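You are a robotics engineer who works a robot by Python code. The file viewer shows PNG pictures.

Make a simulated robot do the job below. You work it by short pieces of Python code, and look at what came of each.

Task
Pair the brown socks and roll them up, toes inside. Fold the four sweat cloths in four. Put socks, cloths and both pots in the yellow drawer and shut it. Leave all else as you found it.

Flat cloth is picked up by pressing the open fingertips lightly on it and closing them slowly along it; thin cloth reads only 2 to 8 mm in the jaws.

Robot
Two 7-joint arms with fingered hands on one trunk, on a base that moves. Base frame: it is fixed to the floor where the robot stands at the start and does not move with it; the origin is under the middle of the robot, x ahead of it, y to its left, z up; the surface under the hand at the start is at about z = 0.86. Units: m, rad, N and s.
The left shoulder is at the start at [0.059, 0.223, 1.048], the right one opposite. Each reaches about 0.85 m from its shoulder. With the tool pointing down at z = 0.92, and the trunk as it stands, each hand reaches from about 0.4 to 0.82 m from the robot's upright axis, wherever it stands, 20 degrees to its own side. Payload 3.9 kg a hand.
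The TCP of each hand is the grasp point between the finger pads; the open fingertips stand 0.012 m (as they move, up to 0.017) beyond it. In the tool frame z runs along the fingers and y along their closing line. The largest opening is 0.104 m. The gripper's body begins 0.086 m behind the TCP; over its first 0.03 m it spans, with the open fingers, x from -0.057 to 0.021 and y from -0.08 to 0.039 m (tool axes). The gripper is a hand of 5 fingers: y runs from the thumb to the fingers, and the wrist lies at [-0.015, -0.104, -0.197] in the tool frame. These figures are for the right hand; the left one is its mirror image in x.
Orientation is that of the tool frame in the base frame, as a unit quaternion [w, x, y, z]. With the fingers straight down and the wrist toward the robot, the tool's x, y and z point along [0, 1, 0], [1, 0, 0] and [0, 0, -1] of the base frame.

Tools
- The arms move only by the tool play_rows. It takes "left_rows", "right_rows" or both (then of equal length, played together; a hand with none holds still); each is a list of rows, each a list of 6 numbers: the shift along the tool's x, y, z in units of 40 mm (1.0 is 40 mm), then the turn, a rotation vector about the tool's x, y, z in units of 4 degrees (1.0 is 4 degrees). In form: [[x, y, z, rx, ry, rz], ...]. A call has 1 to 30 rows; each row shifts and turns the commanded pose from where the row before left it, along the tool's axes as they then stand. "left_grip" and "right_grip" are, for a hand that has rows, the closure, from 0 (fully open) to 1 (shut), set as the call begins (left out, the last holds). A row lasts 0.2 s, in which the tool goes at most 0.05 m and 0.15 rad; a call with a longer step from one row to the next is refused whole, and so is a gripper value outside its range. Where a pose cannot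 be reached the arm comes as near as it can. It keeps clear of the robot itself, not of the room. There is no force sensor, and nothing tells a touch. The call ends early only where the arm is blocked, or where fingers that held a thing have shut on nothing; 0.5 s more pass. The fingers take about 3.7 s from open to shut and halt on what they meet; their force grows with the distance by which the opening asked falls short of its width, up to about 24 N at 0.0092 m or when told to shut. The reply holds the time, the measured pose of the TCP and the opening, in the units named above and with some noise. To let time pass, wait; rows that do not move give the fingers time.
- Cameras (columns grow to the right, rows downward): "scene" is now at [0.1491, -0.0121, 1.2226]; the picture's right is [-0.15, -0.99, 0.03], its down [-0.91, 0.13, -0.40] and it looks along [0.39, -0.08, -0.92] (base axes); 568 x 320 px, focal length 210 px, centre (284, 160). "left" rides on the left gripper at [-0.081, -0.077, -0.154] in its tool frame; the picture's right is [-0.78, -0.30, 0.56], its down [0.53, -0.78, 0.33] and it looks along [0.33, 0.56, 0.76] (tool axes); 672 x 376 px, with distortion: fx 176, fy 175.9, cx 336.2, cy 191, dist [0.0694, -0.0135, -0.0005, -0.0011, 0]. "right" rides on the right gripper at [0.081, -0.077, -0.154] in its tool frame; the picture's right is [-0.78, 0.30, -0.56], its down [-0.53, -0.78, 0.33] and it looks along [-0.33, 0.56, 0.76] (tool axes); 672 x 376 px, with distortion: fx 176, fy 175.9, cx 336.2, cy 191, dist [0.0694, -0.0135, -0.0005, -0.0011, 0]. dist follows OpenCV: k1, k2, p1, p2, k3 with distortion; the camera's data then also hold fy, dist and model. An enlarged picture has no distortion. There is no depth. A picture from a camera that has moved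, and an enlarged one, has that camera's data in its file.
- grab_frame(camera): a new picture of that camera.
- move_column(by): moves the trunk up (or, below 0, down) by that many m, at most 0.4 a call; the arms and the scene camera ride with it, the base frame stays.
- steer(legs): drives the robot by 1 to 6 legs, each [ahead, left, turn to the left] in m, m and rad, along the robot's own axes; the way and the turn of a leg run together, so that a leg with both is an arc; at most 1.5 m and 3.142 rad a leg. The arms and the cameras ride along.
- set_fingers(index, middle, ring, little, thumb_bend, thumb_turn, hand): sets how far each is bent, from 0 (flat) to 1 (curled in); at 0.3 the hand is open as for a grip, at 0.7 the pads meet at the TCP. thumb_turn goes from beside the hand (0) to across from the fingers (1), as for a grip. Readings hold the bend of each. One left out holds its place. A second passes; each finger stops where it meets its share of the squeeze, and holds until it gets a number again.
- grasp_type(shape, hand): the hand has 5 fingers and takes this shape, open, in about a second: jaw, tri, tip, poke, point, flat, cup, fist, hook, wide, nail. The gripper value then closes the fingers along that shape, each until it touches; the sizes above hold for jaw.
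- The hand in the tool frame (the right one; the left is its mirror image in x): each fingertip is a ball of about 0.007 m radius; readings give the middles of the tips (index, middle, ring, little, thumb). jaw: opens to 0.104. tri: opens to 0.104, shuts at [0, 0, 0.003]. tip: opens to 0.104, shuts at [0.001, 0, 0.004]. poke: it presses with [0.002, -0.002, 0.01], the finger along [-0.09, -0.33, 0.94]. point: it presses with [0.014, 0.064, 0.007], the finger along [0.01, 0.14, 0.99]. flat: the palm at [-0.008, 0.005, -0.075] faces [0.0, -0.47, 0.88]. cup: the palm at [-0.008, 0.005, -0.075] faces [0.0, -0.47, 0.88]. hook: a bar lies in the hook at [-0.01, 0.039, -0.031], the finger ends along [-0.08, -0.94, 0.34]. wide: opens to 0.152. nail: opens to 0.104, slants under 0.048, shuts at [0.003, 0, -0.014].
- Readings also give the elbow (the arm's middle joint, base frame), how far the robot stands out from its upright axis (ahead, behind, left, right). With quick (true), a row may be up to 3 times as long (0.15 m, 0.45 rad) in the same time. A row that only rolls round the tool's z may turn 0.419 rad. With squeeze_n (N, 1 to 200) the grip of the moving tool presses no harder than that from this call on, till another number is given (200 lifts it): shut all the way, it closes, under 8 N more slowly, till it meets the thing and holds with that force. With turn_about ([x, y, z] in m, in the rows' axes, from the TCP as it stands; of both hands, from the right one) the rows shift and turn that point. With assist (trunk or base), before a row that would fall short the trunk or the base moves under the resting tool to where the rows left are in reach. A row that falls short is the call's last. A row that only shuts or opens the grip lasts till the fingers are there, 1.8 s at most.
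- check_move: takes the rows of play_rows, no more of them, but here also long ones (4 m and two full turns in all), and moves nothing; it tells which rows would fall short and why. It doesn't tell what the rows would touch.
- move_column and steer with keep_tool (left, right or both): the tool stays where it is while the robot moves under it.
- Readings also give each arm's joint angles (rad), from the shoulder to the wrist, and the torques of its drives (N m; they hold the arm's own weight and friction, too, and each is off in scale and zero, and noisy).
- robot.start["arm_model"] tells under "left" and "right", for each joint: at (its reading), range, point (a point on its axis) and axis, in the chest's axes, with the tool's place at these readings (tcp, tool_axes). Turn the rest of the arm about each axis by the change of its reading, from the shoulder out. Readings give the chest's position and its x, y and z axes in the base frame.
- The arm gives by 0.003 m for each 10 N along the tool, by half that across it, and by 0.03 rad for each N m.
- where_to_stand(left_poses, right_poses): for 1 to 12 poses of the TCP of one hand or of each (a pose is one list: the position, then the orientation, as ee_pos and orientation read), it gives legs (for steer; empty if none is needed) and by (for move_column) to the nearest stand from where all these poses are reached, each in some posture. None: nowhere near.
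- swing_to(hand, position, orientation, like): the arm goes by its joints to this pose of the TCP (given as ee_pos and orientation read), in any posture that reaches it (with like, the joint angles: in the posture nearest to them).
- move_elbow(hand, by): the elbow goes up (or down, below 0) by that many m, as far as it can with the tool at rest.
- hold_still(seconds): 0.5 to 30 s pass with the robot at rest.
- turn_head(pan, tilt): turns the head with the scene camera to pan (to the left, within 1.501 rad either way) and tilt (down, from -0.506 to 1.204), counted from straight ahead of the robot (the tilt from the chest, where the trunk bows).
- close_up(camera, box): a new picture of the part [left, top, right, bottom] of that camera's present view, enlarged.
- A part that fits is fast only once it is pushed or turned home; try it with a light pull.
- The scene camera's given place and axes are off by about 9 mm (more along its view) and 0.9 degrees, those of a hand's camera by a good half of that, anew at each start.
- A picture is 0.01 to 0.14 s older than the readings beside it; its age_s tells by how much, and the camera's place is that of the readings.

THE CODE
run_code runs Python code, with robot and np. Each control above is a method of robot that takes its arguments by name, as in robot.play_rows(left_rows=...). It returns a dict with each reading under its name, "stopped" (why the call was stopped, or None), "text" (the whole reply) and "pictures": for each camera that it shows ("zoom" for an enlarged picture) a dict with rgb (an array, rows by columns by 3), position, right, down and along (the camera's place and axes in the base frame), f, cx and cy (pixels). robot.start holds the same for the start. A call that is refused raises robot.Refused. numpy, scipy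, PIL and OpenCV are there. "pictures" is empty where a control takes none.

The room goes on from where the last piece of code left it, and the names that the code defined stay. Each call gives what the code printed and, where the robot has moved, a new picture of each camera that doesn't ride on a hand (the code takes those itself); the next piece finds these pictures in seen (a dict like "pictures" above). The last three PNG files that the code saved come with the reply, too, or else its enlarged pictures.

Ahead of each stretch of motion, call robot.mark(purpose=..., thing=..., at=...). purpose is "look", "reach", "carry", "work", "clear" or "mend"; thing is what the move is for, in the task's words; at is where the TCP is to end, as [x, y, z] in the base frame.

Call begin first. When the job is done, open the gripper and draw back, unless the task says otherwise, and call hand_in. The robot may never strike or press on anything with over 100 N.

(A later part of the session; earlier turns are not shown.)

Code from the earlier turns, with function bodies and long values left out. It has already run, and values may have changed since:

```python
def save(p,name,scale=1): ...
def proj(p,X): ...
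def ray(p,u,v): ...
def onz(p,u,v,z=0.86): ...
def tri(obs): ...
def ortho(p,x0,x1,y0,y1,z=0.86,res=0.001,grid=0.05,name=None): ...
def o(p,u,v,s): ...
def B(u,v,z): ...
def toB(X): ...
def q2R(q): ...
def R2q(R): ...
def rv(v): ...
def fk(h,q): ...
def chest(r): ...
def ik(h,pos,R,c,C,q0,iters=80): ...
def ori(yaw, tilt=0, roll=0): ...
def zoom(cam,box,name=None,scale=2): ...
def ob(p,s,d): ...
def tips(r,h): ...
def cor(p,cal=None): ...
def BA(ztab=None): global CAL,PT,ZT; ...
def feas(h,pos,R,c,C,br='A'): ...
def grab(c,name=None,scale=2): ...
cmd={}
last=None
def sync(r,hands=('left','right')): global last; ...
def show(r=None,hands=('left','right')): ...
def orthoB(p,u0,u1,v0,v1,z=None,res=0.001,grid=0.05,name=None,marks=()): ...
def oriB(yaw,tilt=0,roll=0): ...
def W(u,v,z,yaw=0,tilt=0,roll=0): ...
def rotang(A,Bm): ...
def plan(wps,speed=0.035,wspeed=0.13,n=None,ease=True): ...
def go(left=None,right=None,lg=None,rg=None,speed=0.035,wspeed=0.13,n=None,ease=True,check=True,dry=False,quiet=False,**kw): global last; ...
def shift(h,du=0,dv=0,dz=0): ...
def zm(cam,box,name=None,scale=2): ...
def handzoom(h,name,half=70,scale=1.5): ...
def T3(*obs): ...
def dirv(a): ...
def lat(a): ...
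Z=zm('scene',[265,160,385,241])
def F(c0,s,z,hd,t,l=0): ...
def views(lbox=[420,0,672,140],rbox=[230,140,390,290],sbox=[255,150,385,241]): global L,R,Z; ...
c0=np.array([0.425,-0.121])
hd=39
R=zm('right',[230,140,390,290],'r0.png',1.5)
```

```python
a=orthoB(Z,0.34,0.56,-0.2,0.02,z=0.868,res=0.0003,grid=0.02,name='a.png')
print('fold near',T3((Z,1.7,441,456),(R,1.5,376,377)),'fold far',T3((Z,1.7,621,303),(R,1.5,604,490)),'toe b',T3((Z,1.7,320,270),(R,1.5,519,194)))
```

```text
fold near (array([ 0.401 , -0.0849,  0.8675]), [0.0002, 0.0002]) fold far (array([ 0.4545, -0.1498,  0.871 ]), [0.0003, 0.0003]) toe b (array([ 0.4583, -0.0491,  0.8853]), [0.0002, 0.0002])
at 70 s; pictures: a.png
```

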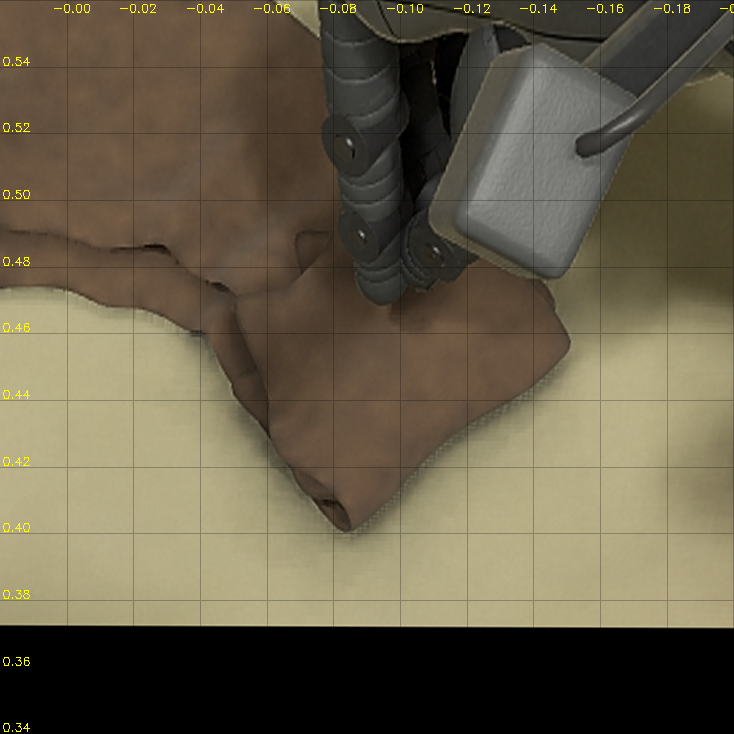

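```python
c0=np.array([0.429,-0.115]); hd=40
robot.mark(purpose="mend", thing="grip the fold of the brown socks again", at=B(*(c0+0.016*dirv(hd)),0.872).tolist())
r=go(right=[F(c0,0.012,0.908,hd,8,0.003),F(c0,0.010,0.892,hd,14,0.003)],rg=0.68,n=7,quiet=True)
r=go(right=[F(c0,0.013,0.873,hd,15,0.003)],n=4)
r=go(right=F(c0,0.016,0.8705,hd,12,0.003),rg=1.0,n=6,ease=False)
views(lbox=[320,10,460,100],rbox=[230,140,390,290],sbox=[270,160,370,225])
```

```text
t 73.6 stopped None base [0.0266, 0.0134, 0.378] chest [0.0084, 0.0079, 1.1786] pitch 1.9
right uvz [ 0.436  -0.1049  0.8781] err mm [-1.  -0.6  5.1] rot err [ 0.2 -0.2 -0.1] gap 0.0355 bend [0.58, 0.57, 0.57, 0.58, 0.56, 1.0]
   tipz [0.8797 0.8806 0.8845 0.8982 0.8704] q [0.995, 1.016, -1.384, 2.241, 0.524, -0.756, 0.782] tau [7.87, 2.87, 3.91, 1.56, -0.12, 0.16, -0.12] elbow [ 0.21 -0.49  1.07]
t 75.4 stopped None base [0.0266, 0.0135, 0.378] chest [0.0086, 0.0086, 1.1785] pitch 1.9
right uvz [ 0.4401 -0.1011  0.8768] err mm [0.8 1.3 6.3] rot err [-0.5  0.   0. ] gap 0.0 bend [0.67, 0.69, 0.72, 0.72, 0.7, 1.0]
   tipz [0.8729 0.8748 0.8769 0.8885 0.8695] q [1.03, 0.984, -1.393, 2.218, 0.585, -0.798, 0.756] tau [7.49, 3.07, 2.89, 1.47, 0.28, -0.37, -0.06] elbow [ 0.22 -0.48  1.07]
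at 76 s; pictures: scene, l.png, r.png, z.png
```

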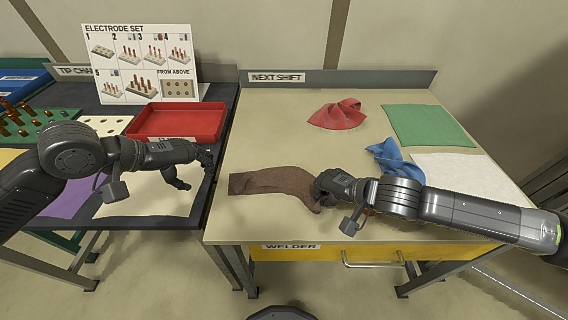

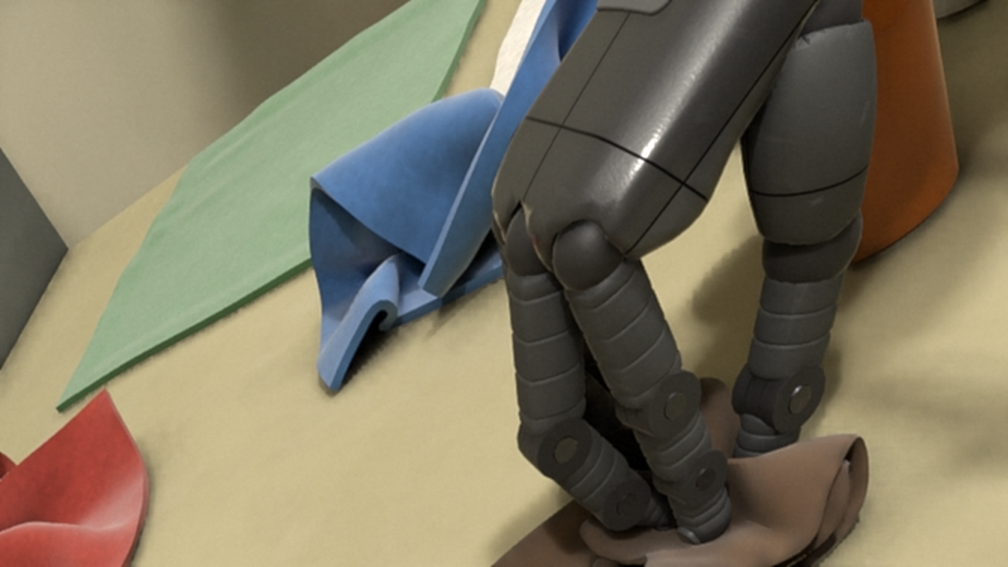

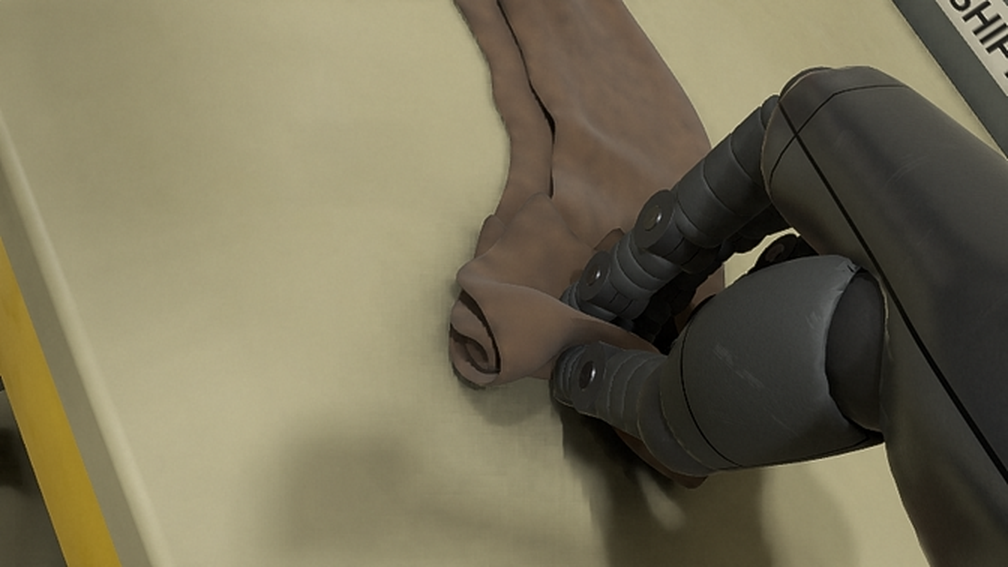

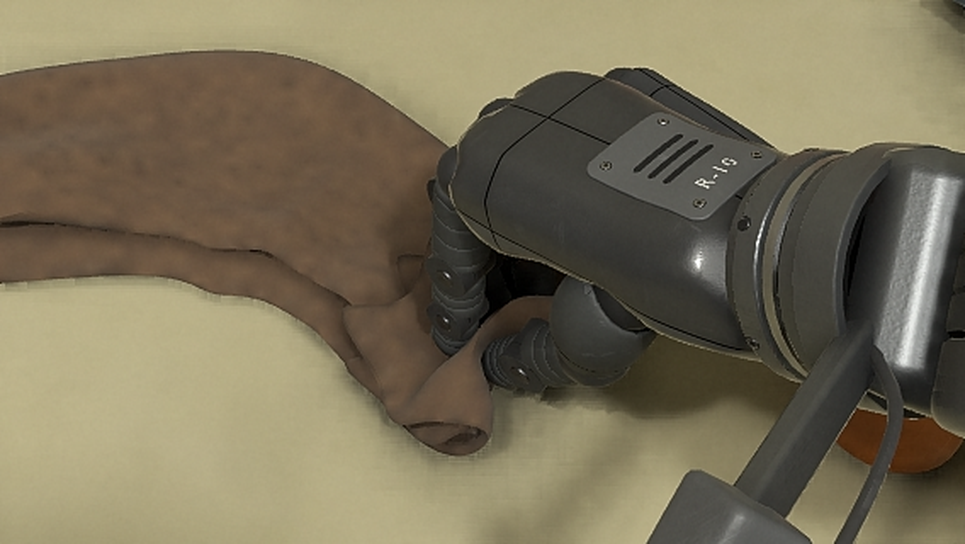

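```python
robot.mark(purpose="work", thing="roll up the brown socks", at=B(*(c0+0.088*dirv(44)),0.887).tolist())
r=go(right=[F(c0,0.021,0.895,40,0,0.003),F(c0,0.045,0.914,42,-22,0.003),F(c0,0.072,0.908,45,-44,0.003),F(c0,0.088,0.889,48,-55,0.001)],speed=0.012,wspeed=0.1)
views(lbox=[270,20,440,130],rbox=[230,140,390,290],sbox=[260,155,360,220])
```

```text
t 80.5 stopped None base [0.0266, 0.0135, 0.378] chest [0.0099, 0.0105, 1.1783] pitch 2.0
right uvz [ 0.4876 -0.0496  0.8904] err mm [ 0.5 -0.7  1.4] rot err [0.  0.1 0.3] gap 0.0 bend [0.69, 0.71, 0.72, 0.72, 0.69, 1.0]
   tipz [0.8852 0.8841 0.8901 0.8954 0.8977] q [1.452, 0.052, -1.593, 1.0, 1.491, -1.77, 0.119] tau [18.65, -0.41, 5.86, 1.15, 0.01, -0.32, -0.02] elbow [ 0.37 -0.22  1.13]
at 82 s; pictures: scene, l.png, r.png, z.png
```

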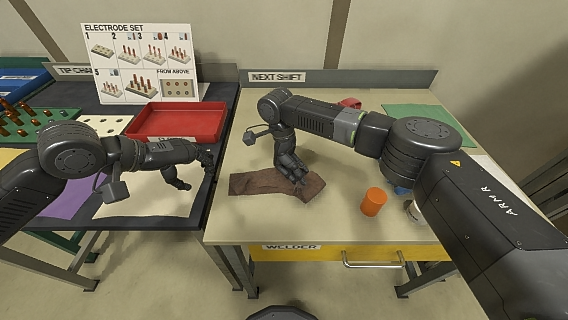

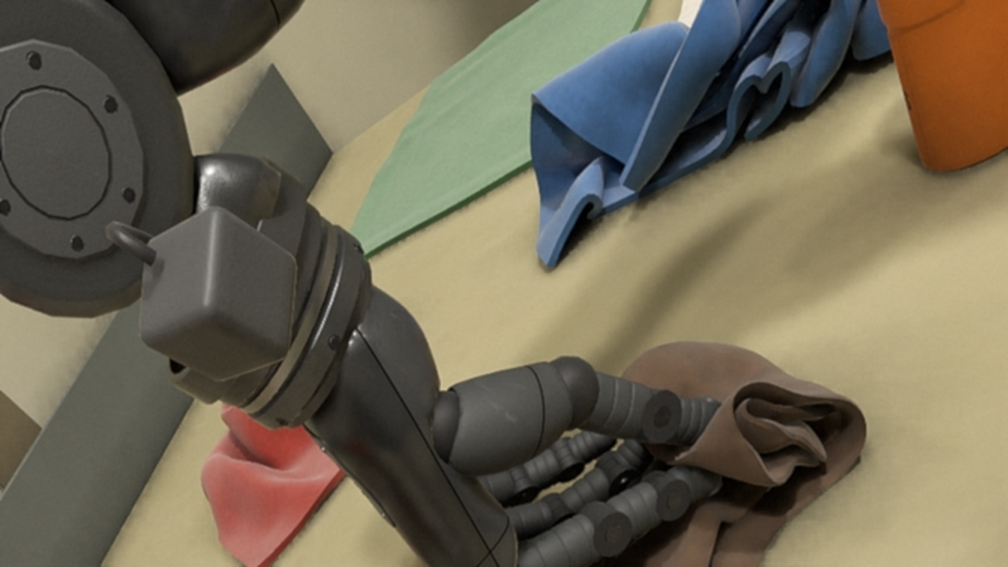

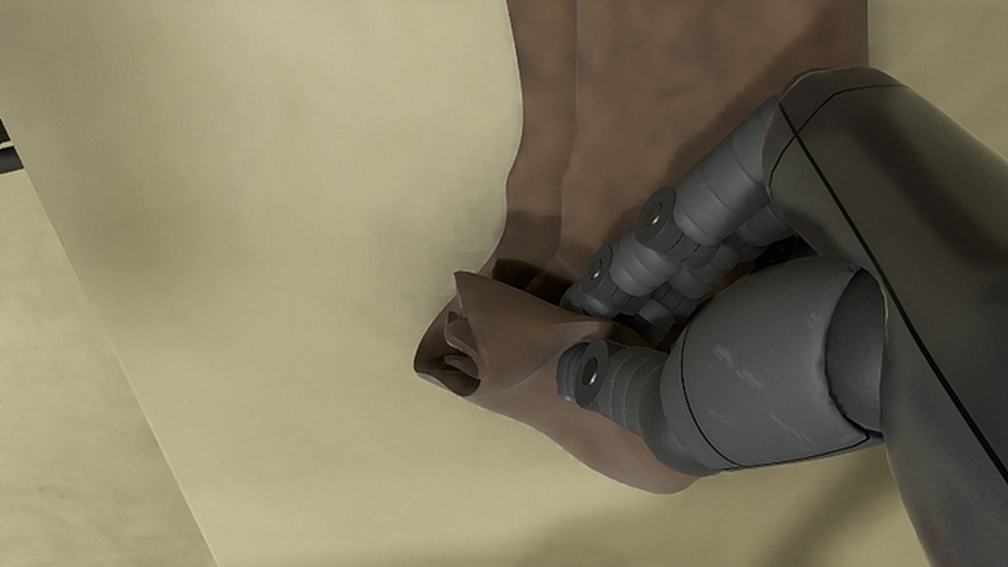

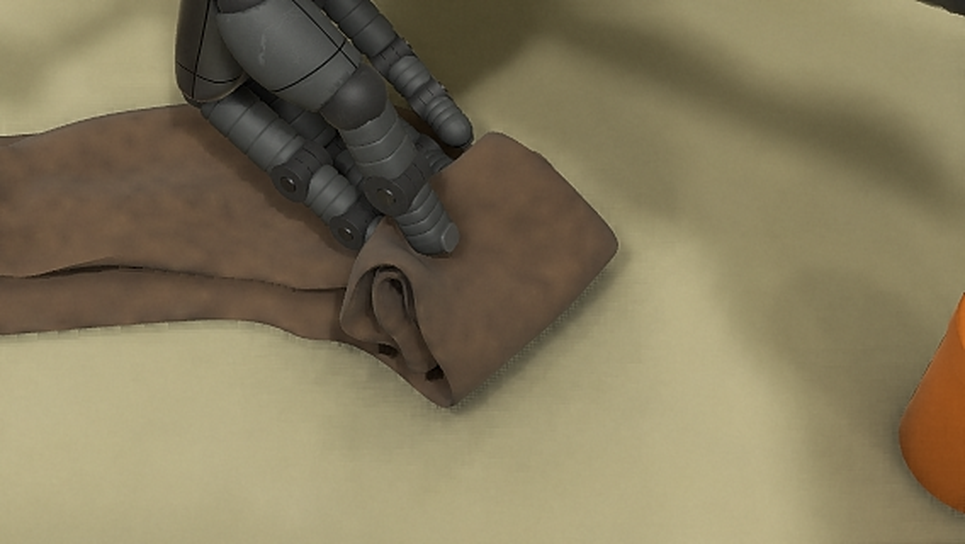

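```python
p1=toB(cmd['right'][0])[:2]; hd=48
r=go(right=[F(p1,0.006,0.893,hd,-52),F(p1,0.022,0.903,hd,-42)],rg=0.62,n=7,quiet=True)
r=go(right=[F(p1,0.012,0.935,hd,-12),F(p1,-0.02,0.94,hd+4,12)],rg=0.5,speed=0.02)
views(lbox=[290,30,430,120],rbox=[220,130,400,300],sbox=[260,155,360,220])
a=orthoB(Z,0.38,0.6,-0.16,0.1,z=0.872,res=0.0003,grid=0.02,name='z.png')
```

```text
t 86.4 stopped None base [0.0266, 0.0135, 0.378] chest [0.0094, 0.0087, 1.179] pitch 1.9
right uvz [ 0.4746 -0.0656  0.9416] err mm [-0.2 -0.9  1.6] rot err [ 0.2 -0.2  0.2] gap 0.0498 bend [0.5, 0.5, 0.5, 0.5, 0.52, 1.0]
   tipz [0.9445 0.9439 0.949  0.9608 0.9313] q [1.23, 0.867, -1.337, 2.079, 1.054, -0.819, 0.368] tau [13.58, 1.55, 7.45, 1.6, -0.22, 0.75, 0.03] elbow [ 0.26 -0.46  1.1 ]
at 86 s; pictures: scene, l.png, r.png, z.png
```

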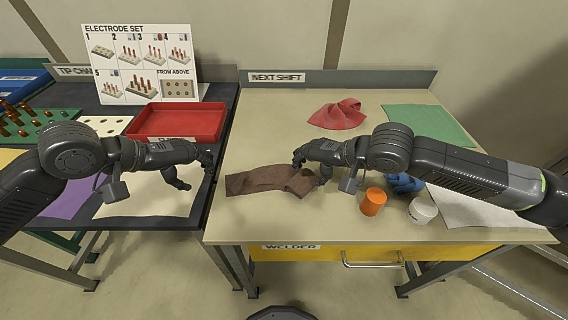

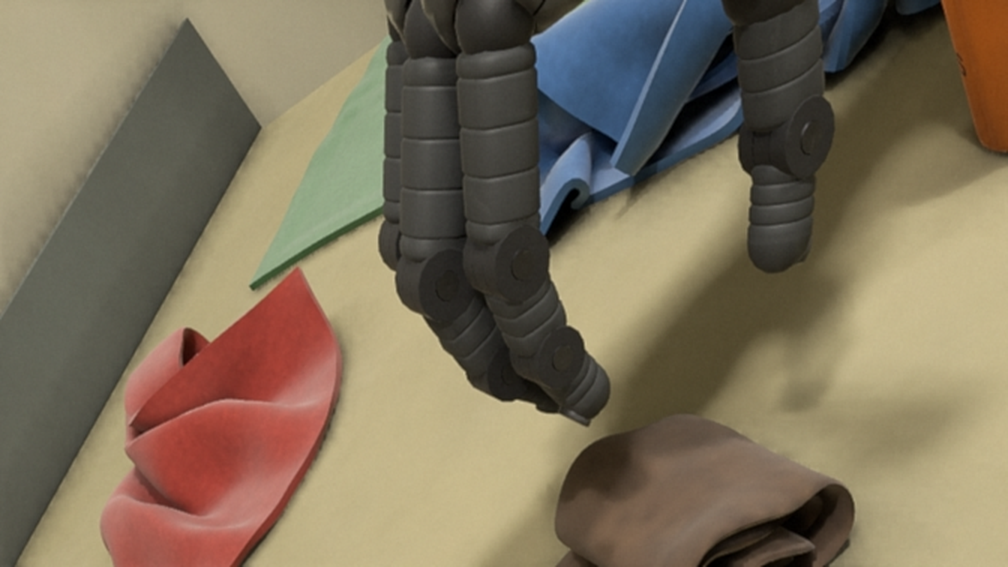

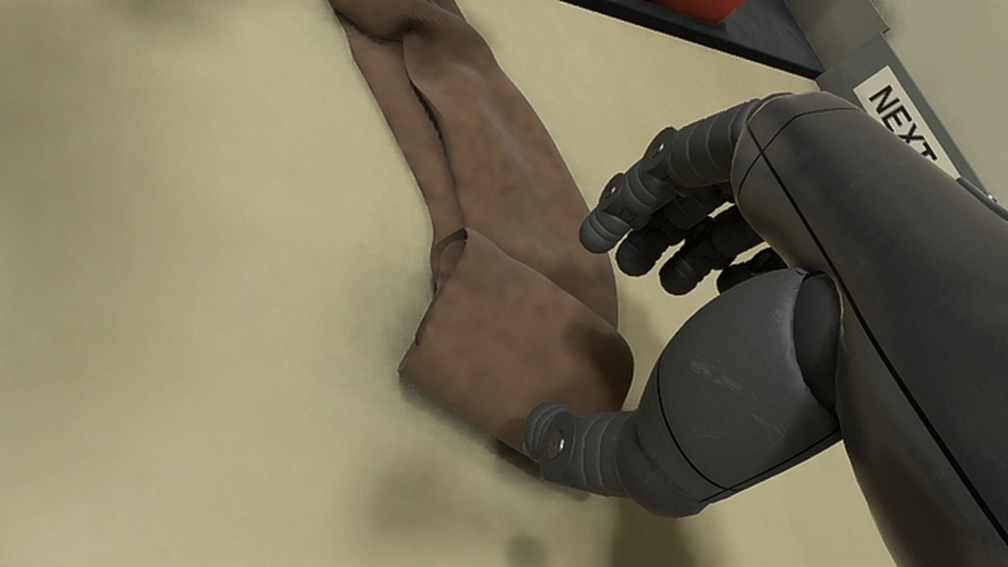

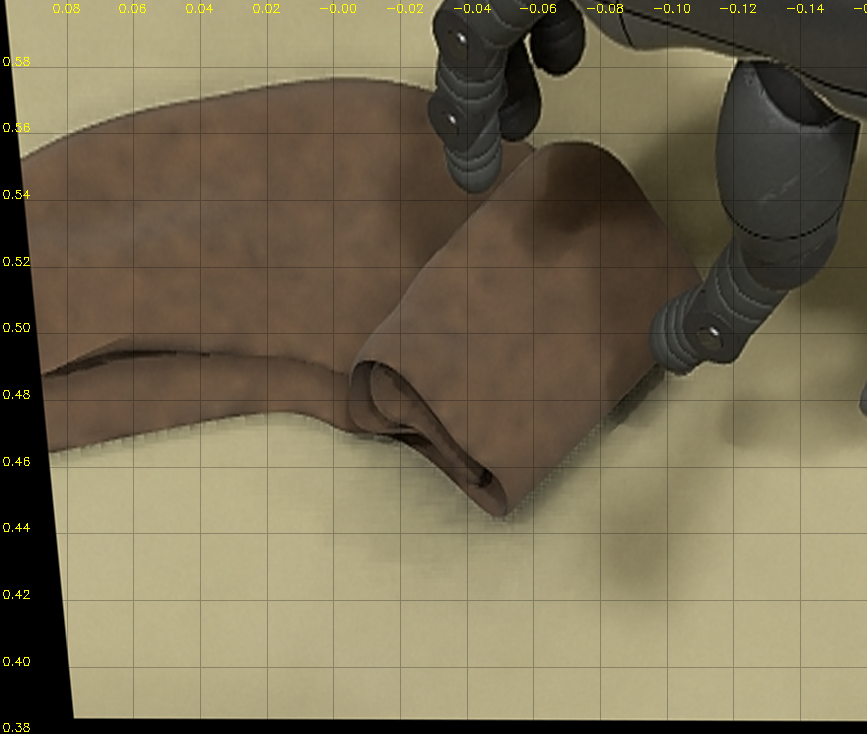

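```python
c,C=chest(last)
for du,dv in [(0,0),(0,0.12),(0.03,0.18)]:
    print(du,dv,[(u,v,[t for t in (-65,-55,-45,-35,0,15) if feas('right',B(u,v,0.895),oriB(y,t),c+B(du,dv,0),C)[0]]) for u,v,y in [(0.48,-0.07,47),(0.52,0.015,78),(0.515,0.085,95),(0.505,0.15,98)]])
print('front',T3((Z,1.7,0,0),(R,1.5,466,229)) if False else '')
save(Z,'z.png',1.7)
```

```text
0 0 [(0.48, -0.07, [-65, -55, -45, -35, 0, 15]), (0.52, 0.015, [-55, -45, -35, 0, 15]), (0.515, 0.085, [-45, -35, 0, 15]), (0.505, 0.15, [0, 15])]
0 0.12 [(0.48, -0.07, [-65, -55, -45, -35, 0, 15]), (0.52, 0.015, [-65, -55, -45, -35, 0, 15]), (0.515, 0.085, [-65, -55, -45, -35, 0, 15]), (0.505, 0.15, [-65, -55, -45, -35, 0, 15])]
0.03 0.18 [(0.48, -0.07, [-65, -55, -45, -35, 0, 15]), (0.52, 0.015, [-65, -55, -45, -35, 0, 15]), (0.515, 0.085, [-65, -55, -45, -35, 0, 15]), (0.505, 0.15, [-65, -55, -45, -35, 0, 15])]
front
at 86 s; pictures: z.png
```

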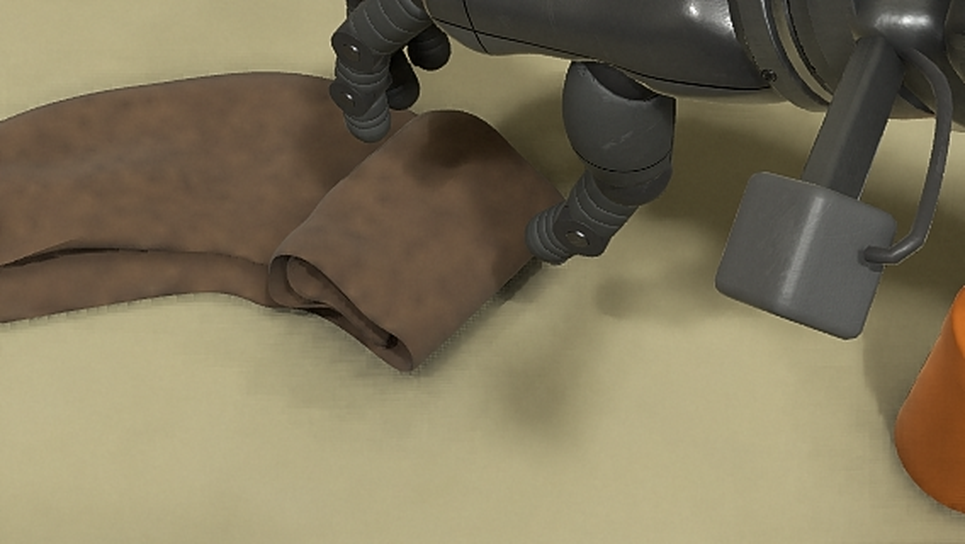

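```python
c0=np.array([0.478,-0.082]); hd=48
robot.mark(purpose="work", thing="roll up the brown socks", at=B(*(c0+0.017*dirv(hd)),0.874).tolist())
r=robot.steer(legs=[[0,0.12,0]],keep_tool='right'); sync(r); show()
r=go(right=[F(c0,0.012,0.91,hd,14,0.004),F(c0,0.014,0.8755,hd,15,0.004)],rg=0.63,speed=0.011)
r=go(right=F(c0,0.019,0.873,hd,12,0.004),rg=1.0,n=7,ease=False)
views(lbox=[300,0,460,90],rbox=[230,140,390,290],sbox=[300,155,400,220])
```

```text
t 89.5 stopped None base [-0.018, 0.1248, 0.385] chest [-0.0347, 0.1181, 1.179] pitch 1.9
left uvz [0.4392 0.319  0.9709] err mm [0. 0. 0.] rot err [0. 0. 0.] gap 0.0415 bend [0.54, 0.54, 0.54, 0.54, 0.54, 1.0]
   tipz [0.972  0.9721 0.9761 0.9883 0.9629] q [0.559, 1.068, -0.428, 2.201, 1.335, -1.117, -0.058] tau [8.82, 8.15, 4.69, 3.11, -0.19, 1.05, 0.0] elbow [0.15 0.63 1.04]
right uvz [ 0.4749 -0.0677  0.9419] err mm [0. 0. 0.] rot err [0. 0. 0.] gap 0.0498 bend [0.5, 0.5, 0.5, 0.5, 0.52, 1.0]
   tipz [0.9448 0.9441 0.9493 0.961  0.9316] q [1.196, 1.19, -1.297, 2.044, 1.471, -0.691, -0.113] tau [11.5, 2.93, 7.49, 1.39, 0.07, 0.86, -0.04] elbow [ 0.18 -0.4   1.13]
t 91.8 stopped None base [-0.018, 0.1248, 0.385] chest [-0.0356, 0.1182, 1.179] pitch 1.9
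right uvz [ 0.4843 -0.0686  0.8789] err mm [-0.1  0.4  3.4] rot err [ 0.1  0.3 -0.1] gap 0.0397 bend [0.55, 0.55, 0.55, 0.55, 0.54, 1.0]
   tipz [0.8815 0.8816 0.8862 0.8968 0.8699] q [1.044, 1.161, -1.34, 1.976, 1.306, -0.489, -0.061] tau [9.11, 3.97, 5.32, 2.08, 0.0, 0.33, -0.09] elbow [ 0.18 -0.39  1.1 ]
t 93.7 stopped None base [-0.018, 0.1248, 0.385] chest [-0.0359, 0.1188, 1.179] pitch 1.9
right uvz [ 0.4884 -0.0635  0.8793] err mm [0.7 1.8 6.3] rot err [-0.6 -0.2 -0.2] gap 0.0039 bend [0.65, 0.67, 0.7, 0.71, 0.7, 1.0]
   tipz [0.8775 0.8778 0.88   0.893  0.8747] q [1.066, 1.126, -1.337, 1.965, 1.271, -0.555, -0.017] tau [6.4, 4.68, 3.15, 0.86, -0.13, -0.87, -0.14] elbow [ 0.19 -0.39  1.1 ]
at 95 s; pictures: scene, l.png, r.png, z.png
```

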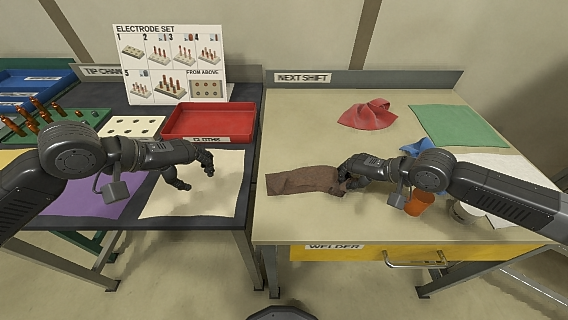

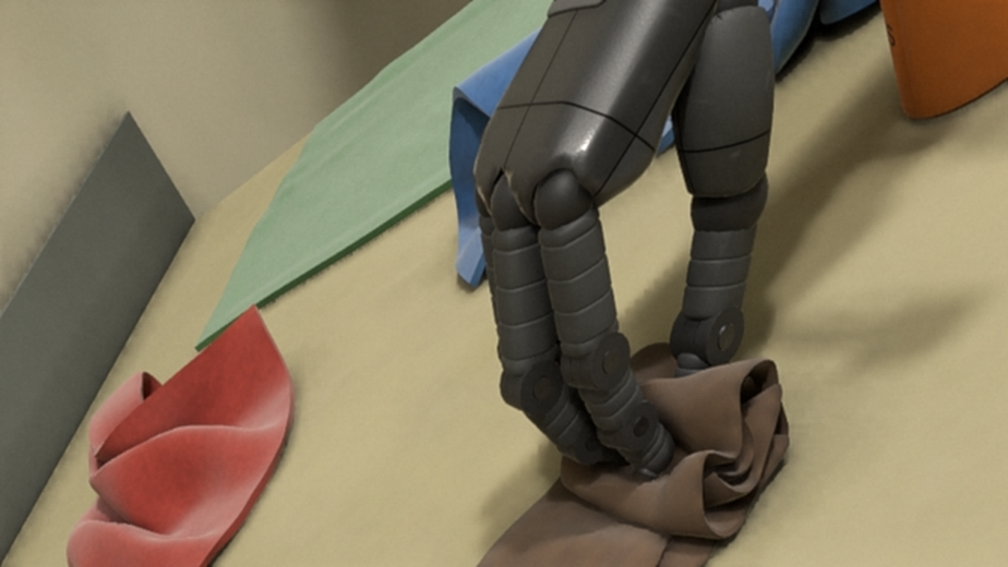

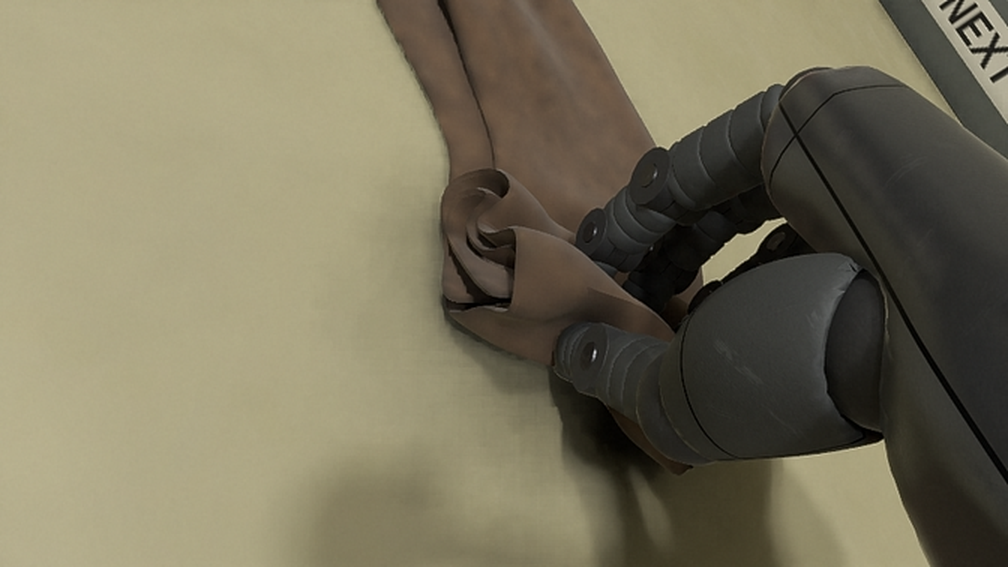

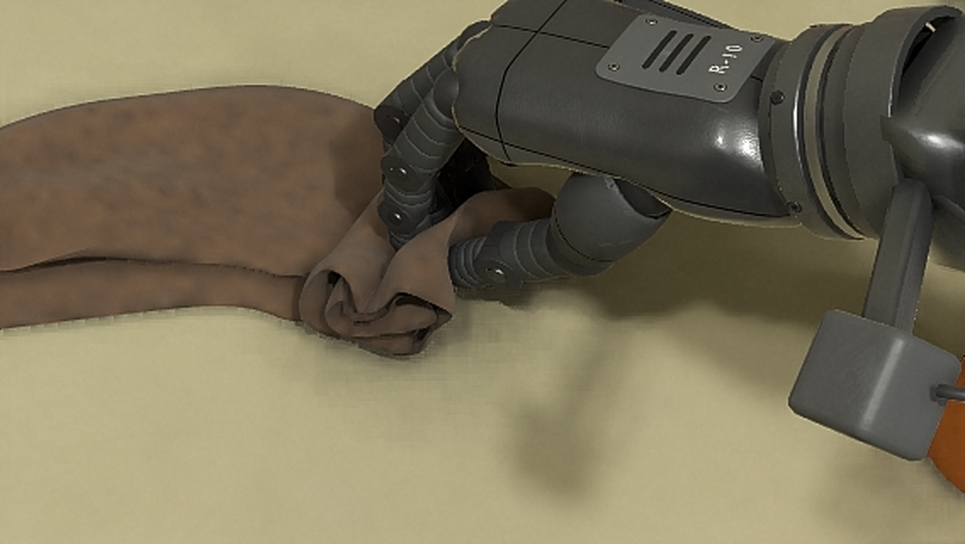

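```python
robot.mark(purpose="work", thing="roll up the brown socks", at=B(0.520,0.006,0.892).tolist())
r=go(right=[W(0.493,-0.061,0.897,52,0),W(0.508,-0.041,0.915,64,-22),W(0.518,-0.013,0.911,77,-44),W(0.520,0.006,0.892,86,-58)],speed=0.012,wspeed=0.11)
views(lbox=[260,20,430,130],rbox=[230,140,390,290],sbox=[265,150,375,220])
```

```text
t 98.1 stopped None base [-0.018, 0.1248, 0.385] chest [-0.0345, 0.1204, 1.1787] pitch 2.0
right uvz [0.5208 0.0065 0.8923] err mm [0.8 0.5 0.3] rot err [-0.1 -0.3 -0. ] gap 0.0033 bend [0.66, 0.68, 0.71, 0.71, 0.7, 1.0]
   tipz [0.8808 0.8824 0.888  0.8937 0.8973] q [1.503, 0.152, -1.705, 1.196, 1.367, -1.719, -0.454] tau [18.18, -0.58, 6.39, -0.07, -0.08, -0.51, -0.02] elbow [ 0.38 -0.13  1.14]
at 99 s; pictures: scene, l.png, r.png, z.png
```

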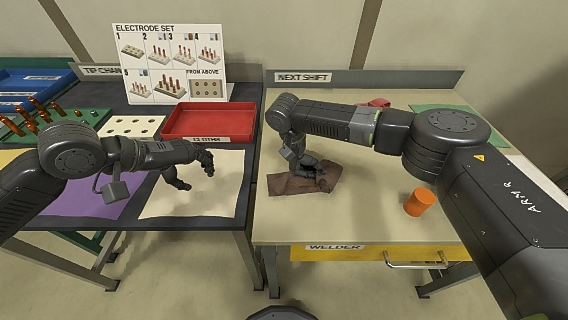

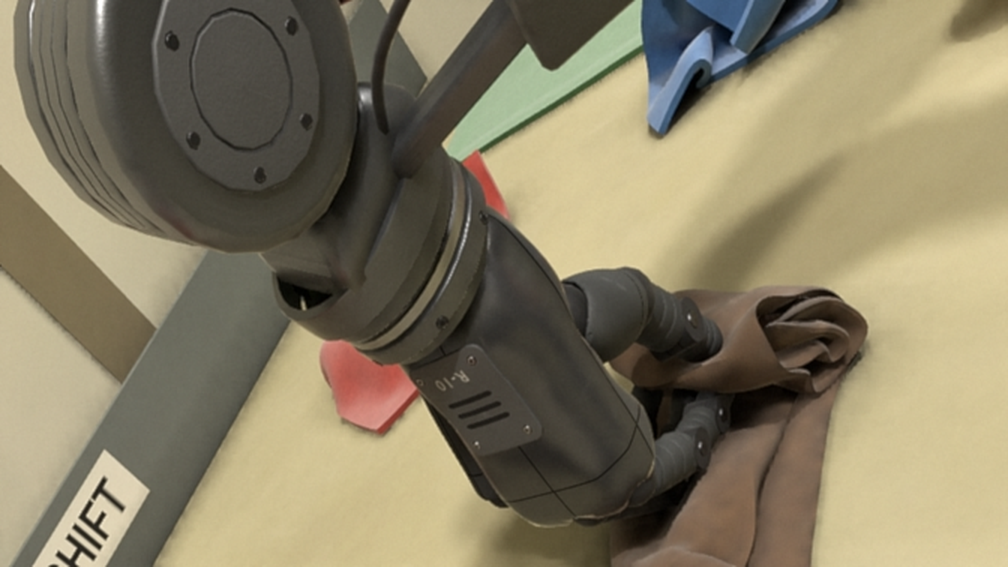

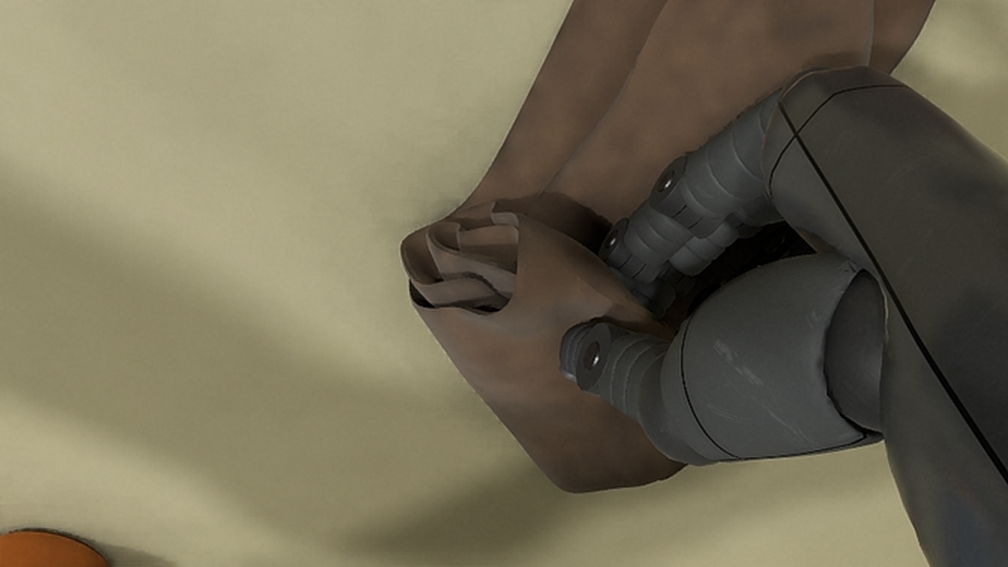

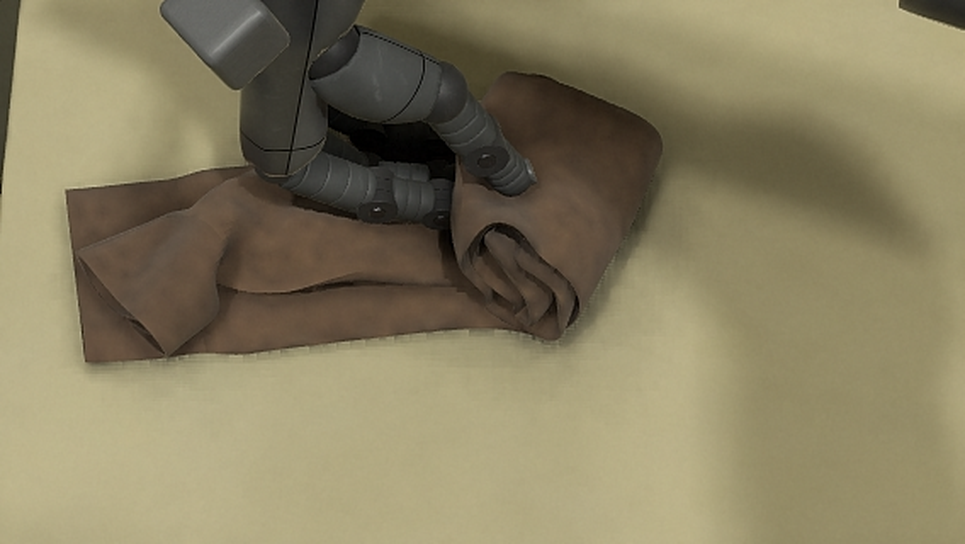

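```python
r=go(right=W(0.520,0.017,0.890,92,-60),n=3,quiet=True)
p1=toB(cmd['right'][0])[:2]; hd=92
r=go(right=[F(p1,0.007,0.894,hd,-56),F(p1,0.026,0.907,hd,-45)],rg=0.6,n=7,quiet=True)
r=go(right=[F(p1,0.014,0.942,hd-4,-14),F(p1,-0.015,0.945,hd-8,12)],rg=0.42,speed=0.02)
views(lbox=[270,40,420,140],rbox=[220,130,400,300],sbox=[260,150,370,220])
a=orthoB(Z,0.42,0.62,-0.1,0.2,z=0.872,res=0.0003,grid=0.02,name='z.png')
```

```text
t 106.5 stopped None base [-0.018, 0.1248, 0.385] chest [-0.0344, 0.1191, 1.179] pitch 2.0
right uvz [0.5188 0.0026 0.945 ] err mm [0.4 0.5 0. ] rot err [ 0.2 -0.1  0. ] gap 0.0585 bend [0.47, 0.47, 0.47, 0.47, 0.48, 1.0]
   tipz [0.9504 0.9485 0.952  0.9652 0.9343] q [1.175, 0.782, -1.117, 1.576, 1.892, -1.105, -0.88] tau [15.84, 1.79, 7.14, 2.22, 0.51, 0.62, 0.0] elbow [ 0.28 -0.32  1.08]
at 107 s; pictures: scene, l.png, r.png, z.png
```

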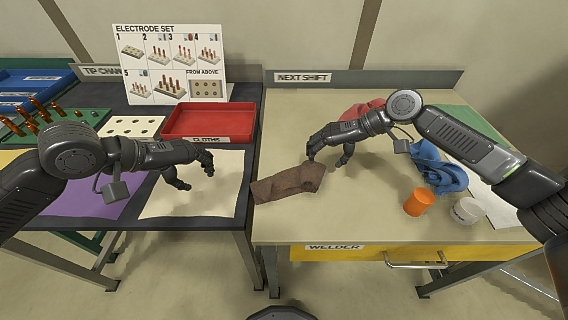

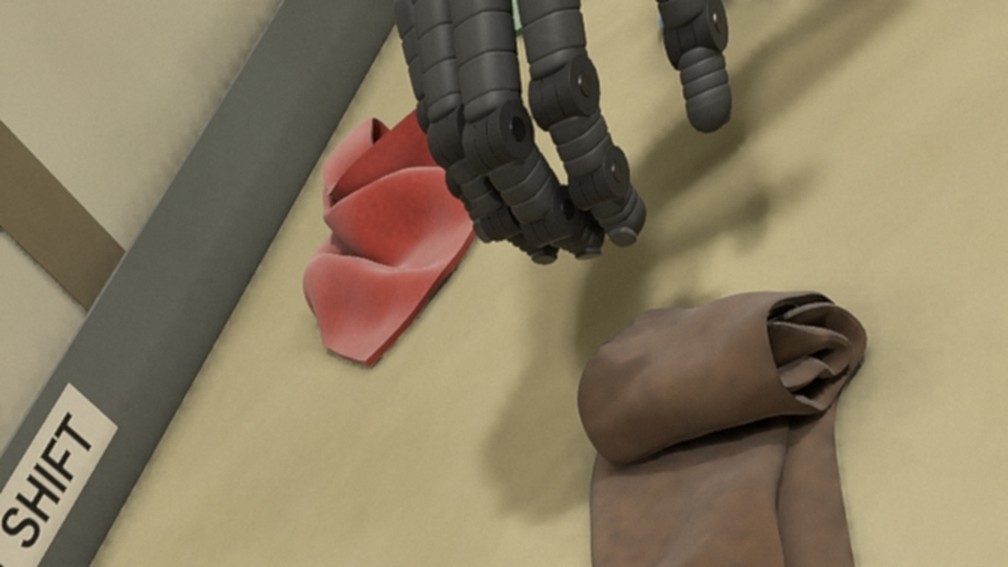

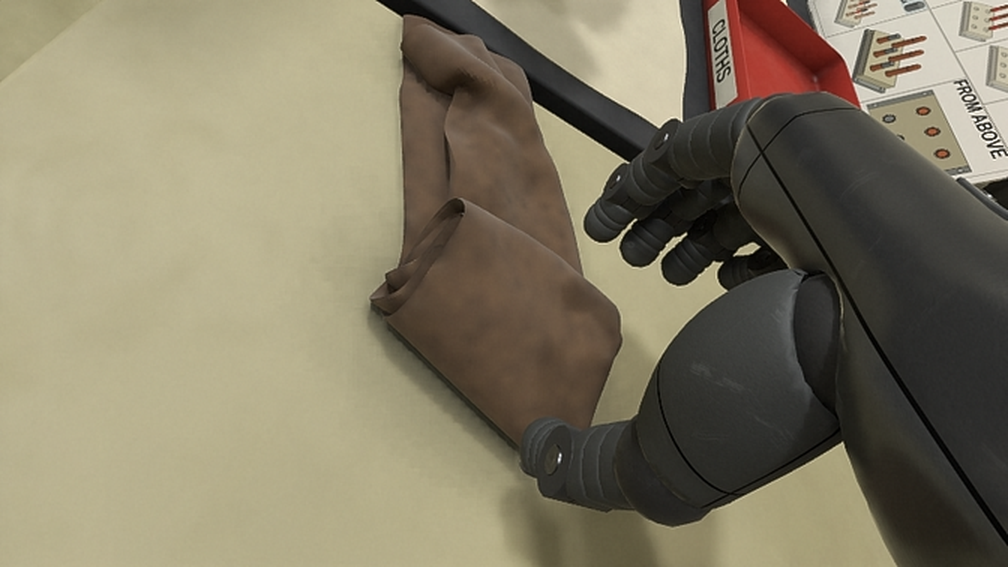

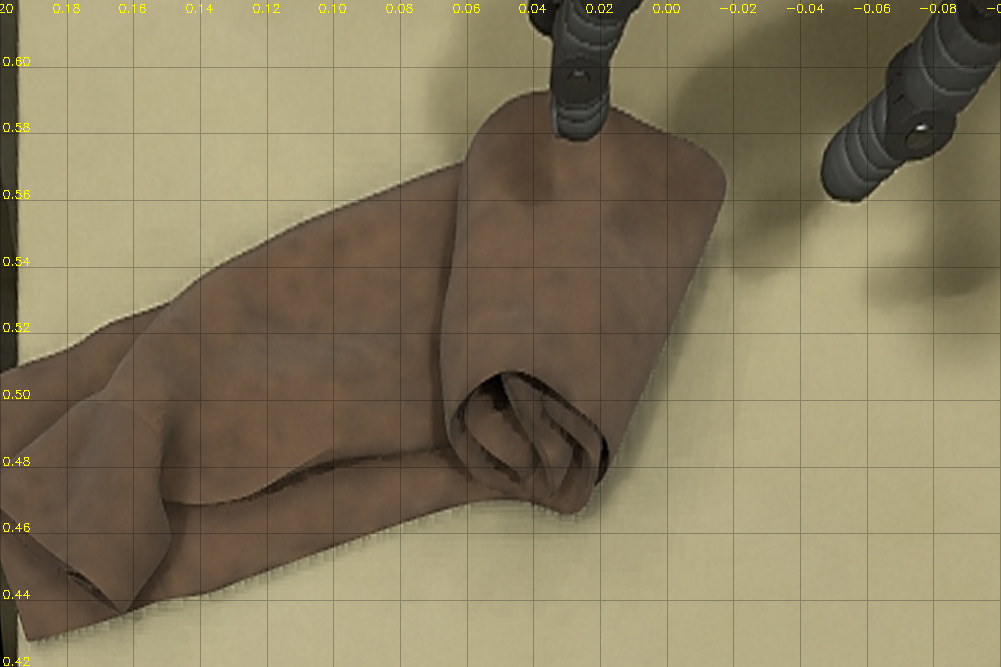

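```python
c0=np.array([0.517,0.002]); hd=80
robot.mark(purpose="work", thing="roll up the brown socks", at=B(0.505,0.035,0.893).tolist())
r=go(right=[F(c0,0.014,0.915,hd,16,0.004),F(c0,0.016,0.879,hd,18,0.004)],rg=0.58,speed=0.012)
r=go(right=F(c0,0.022,0.8775,hd,16,0.004),rg=1.0,n=8,ease=False)
views(lbox=[270,30,420,130],rbox=[230,140,390,290],sbox=[255,150,365,220])
```

```text
t 108.3 stopped None base [-0.018, 0.1248, 0.385] chest [-0.0347, 0.1191, 1.1791] pitch 1.9
right uvz [0.5162 0.0198 0.8816] err mm [0.3 1.4 2.6] rot err [ 0.2 -0.2 -0.3] gap 0.0426 bend [0.53, 0.53, 0.53, 0.53, 0.54, 1.0]
   tipz [0.8857 0.8868 0.8903 0.9029 0.8691] q [1.002, 0.777, -1.117, 1.569, 1.897, -0.901, -0.983] tau [12.42, 3.46, 6.08, 2.34, 0.23, 0.36, -0.1] elbow [ 0.26 -0.32  1.05]
t 110.7 stopped None base [-0.018, 0.1248, 0.385] chest [-0.0353, 0.1191, 1.1791] pitch 1.9
right uvz [0.5175 0.0265 0.8814] err mm [0.6 2.2 3.9] rot err [-0.4  0.  -0.2] gap 0.0023 bend [0.65, 0.68, 0.7, 0.71, 0.67, 1.0]
   tipz [0.8791 0.8798 0.8815 0.8941 0.8752] q [1.025, 0.756, -1.136, 1.564, 1.864, -0.909, -0.941] tau [11.9, 4.04, 4.42, 2.12, -0.09, -0.22, 0.0] elbow [ 0.26 -0.31  1.05]
at 111 s; pictures: scene, l.png, r.png, z.png
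```

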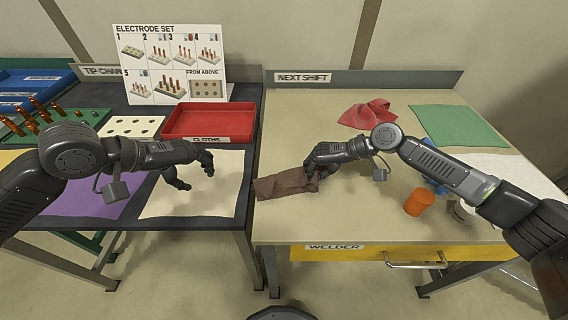

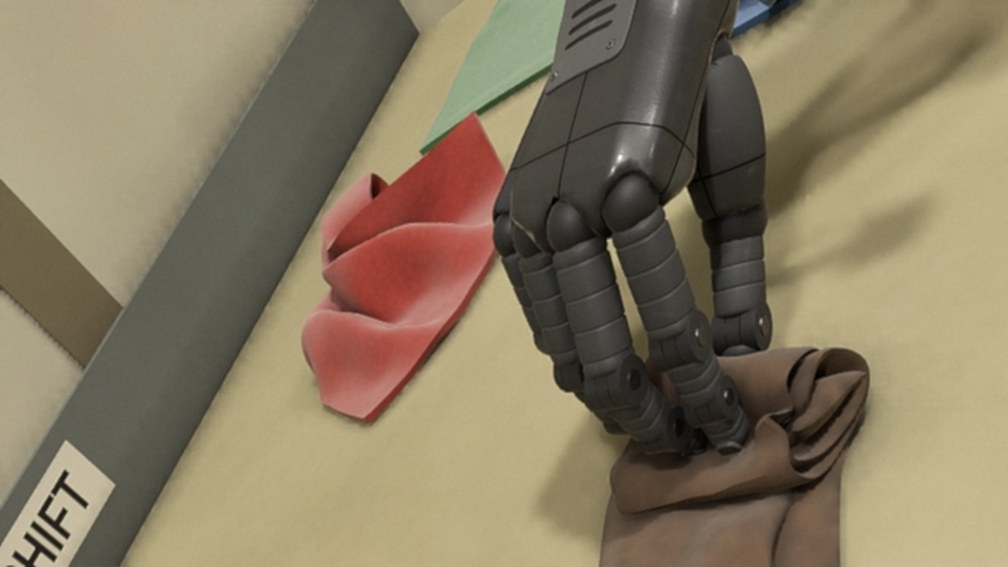

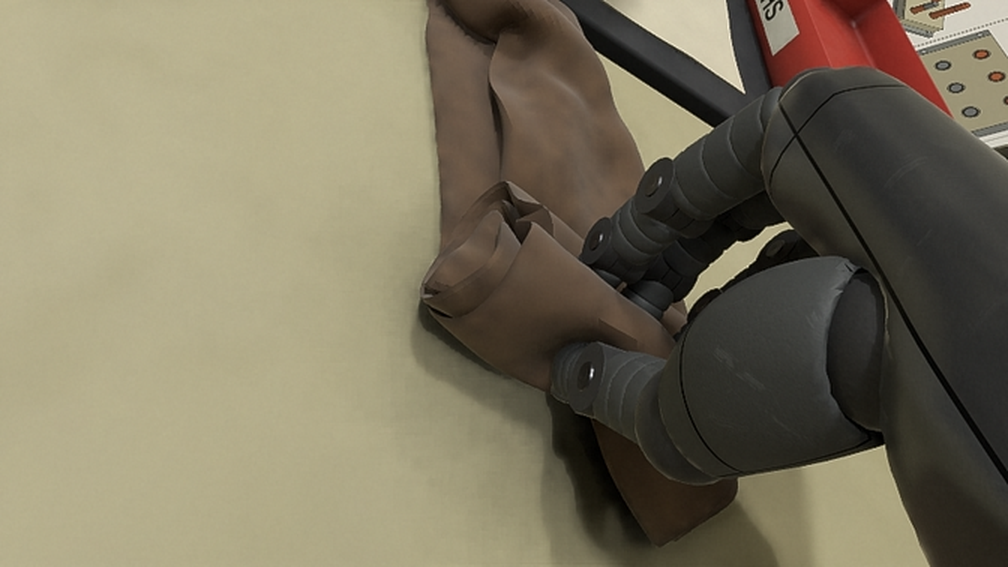

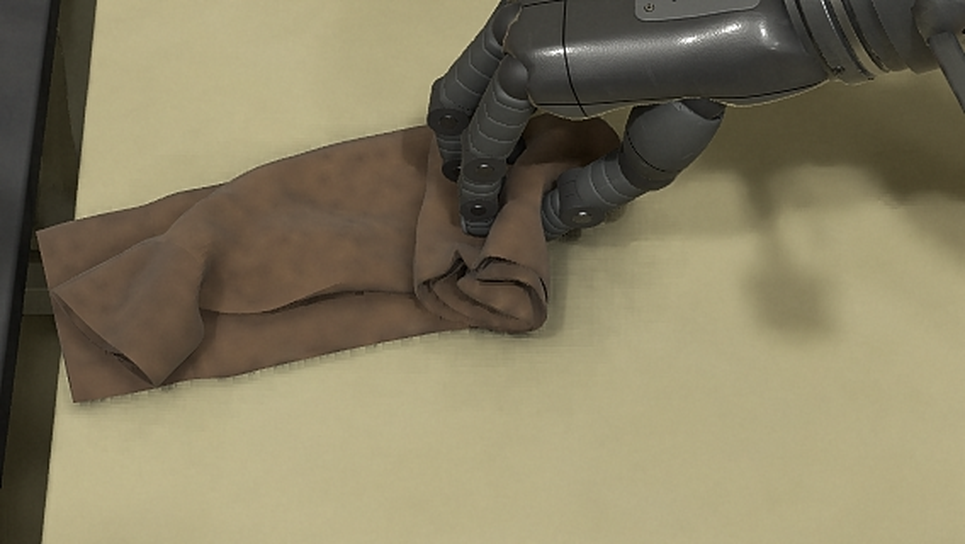

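```python
r=go(right=[W(0.517,0.015,0.889,82,14),W(0.517,-0.03,0.892,88,10),W(0.516,-0.031,0.905,90,-3),W(0.513,-0.008,0.921,94,-24),W(0.510,0.02,0.916,98,-46),W(0.507,0.04,0.897,100,-60)],speed=0.013,wspeed=0.11)
views(lbox=[260,40,430,150],rbox=[230,140,390,290],sbox=[255,150,365,220])
```

```text
t 115.6 stopped None base [-0.018, 0.1248, 0.385] chest [-0.0347, 0.1206, 1.1792] pitch 1.9
right uvz [0.5071 0.0411 0.8973] err mm [0.1 1.1 0.3] rot err [ 0.2 -0.1  0.3] gap 0.0 bend [0.66, 0.71, 0.72, 0.72, 0.68, 1.0]
   tipz [0.8868 0.8914 0.8989 0.9013 0.906 ] q [1.496, 0.094, -1.705, 1.3, 1.295, -1.747, -0.531] tau [18.06, -0.22, 6.46, 0.75, -0.22, -0.36, 0.0] elbow [ 0.38 -0.11  1.14]
at 117 s; pictures: scene, l.png, r.png, z.png
```

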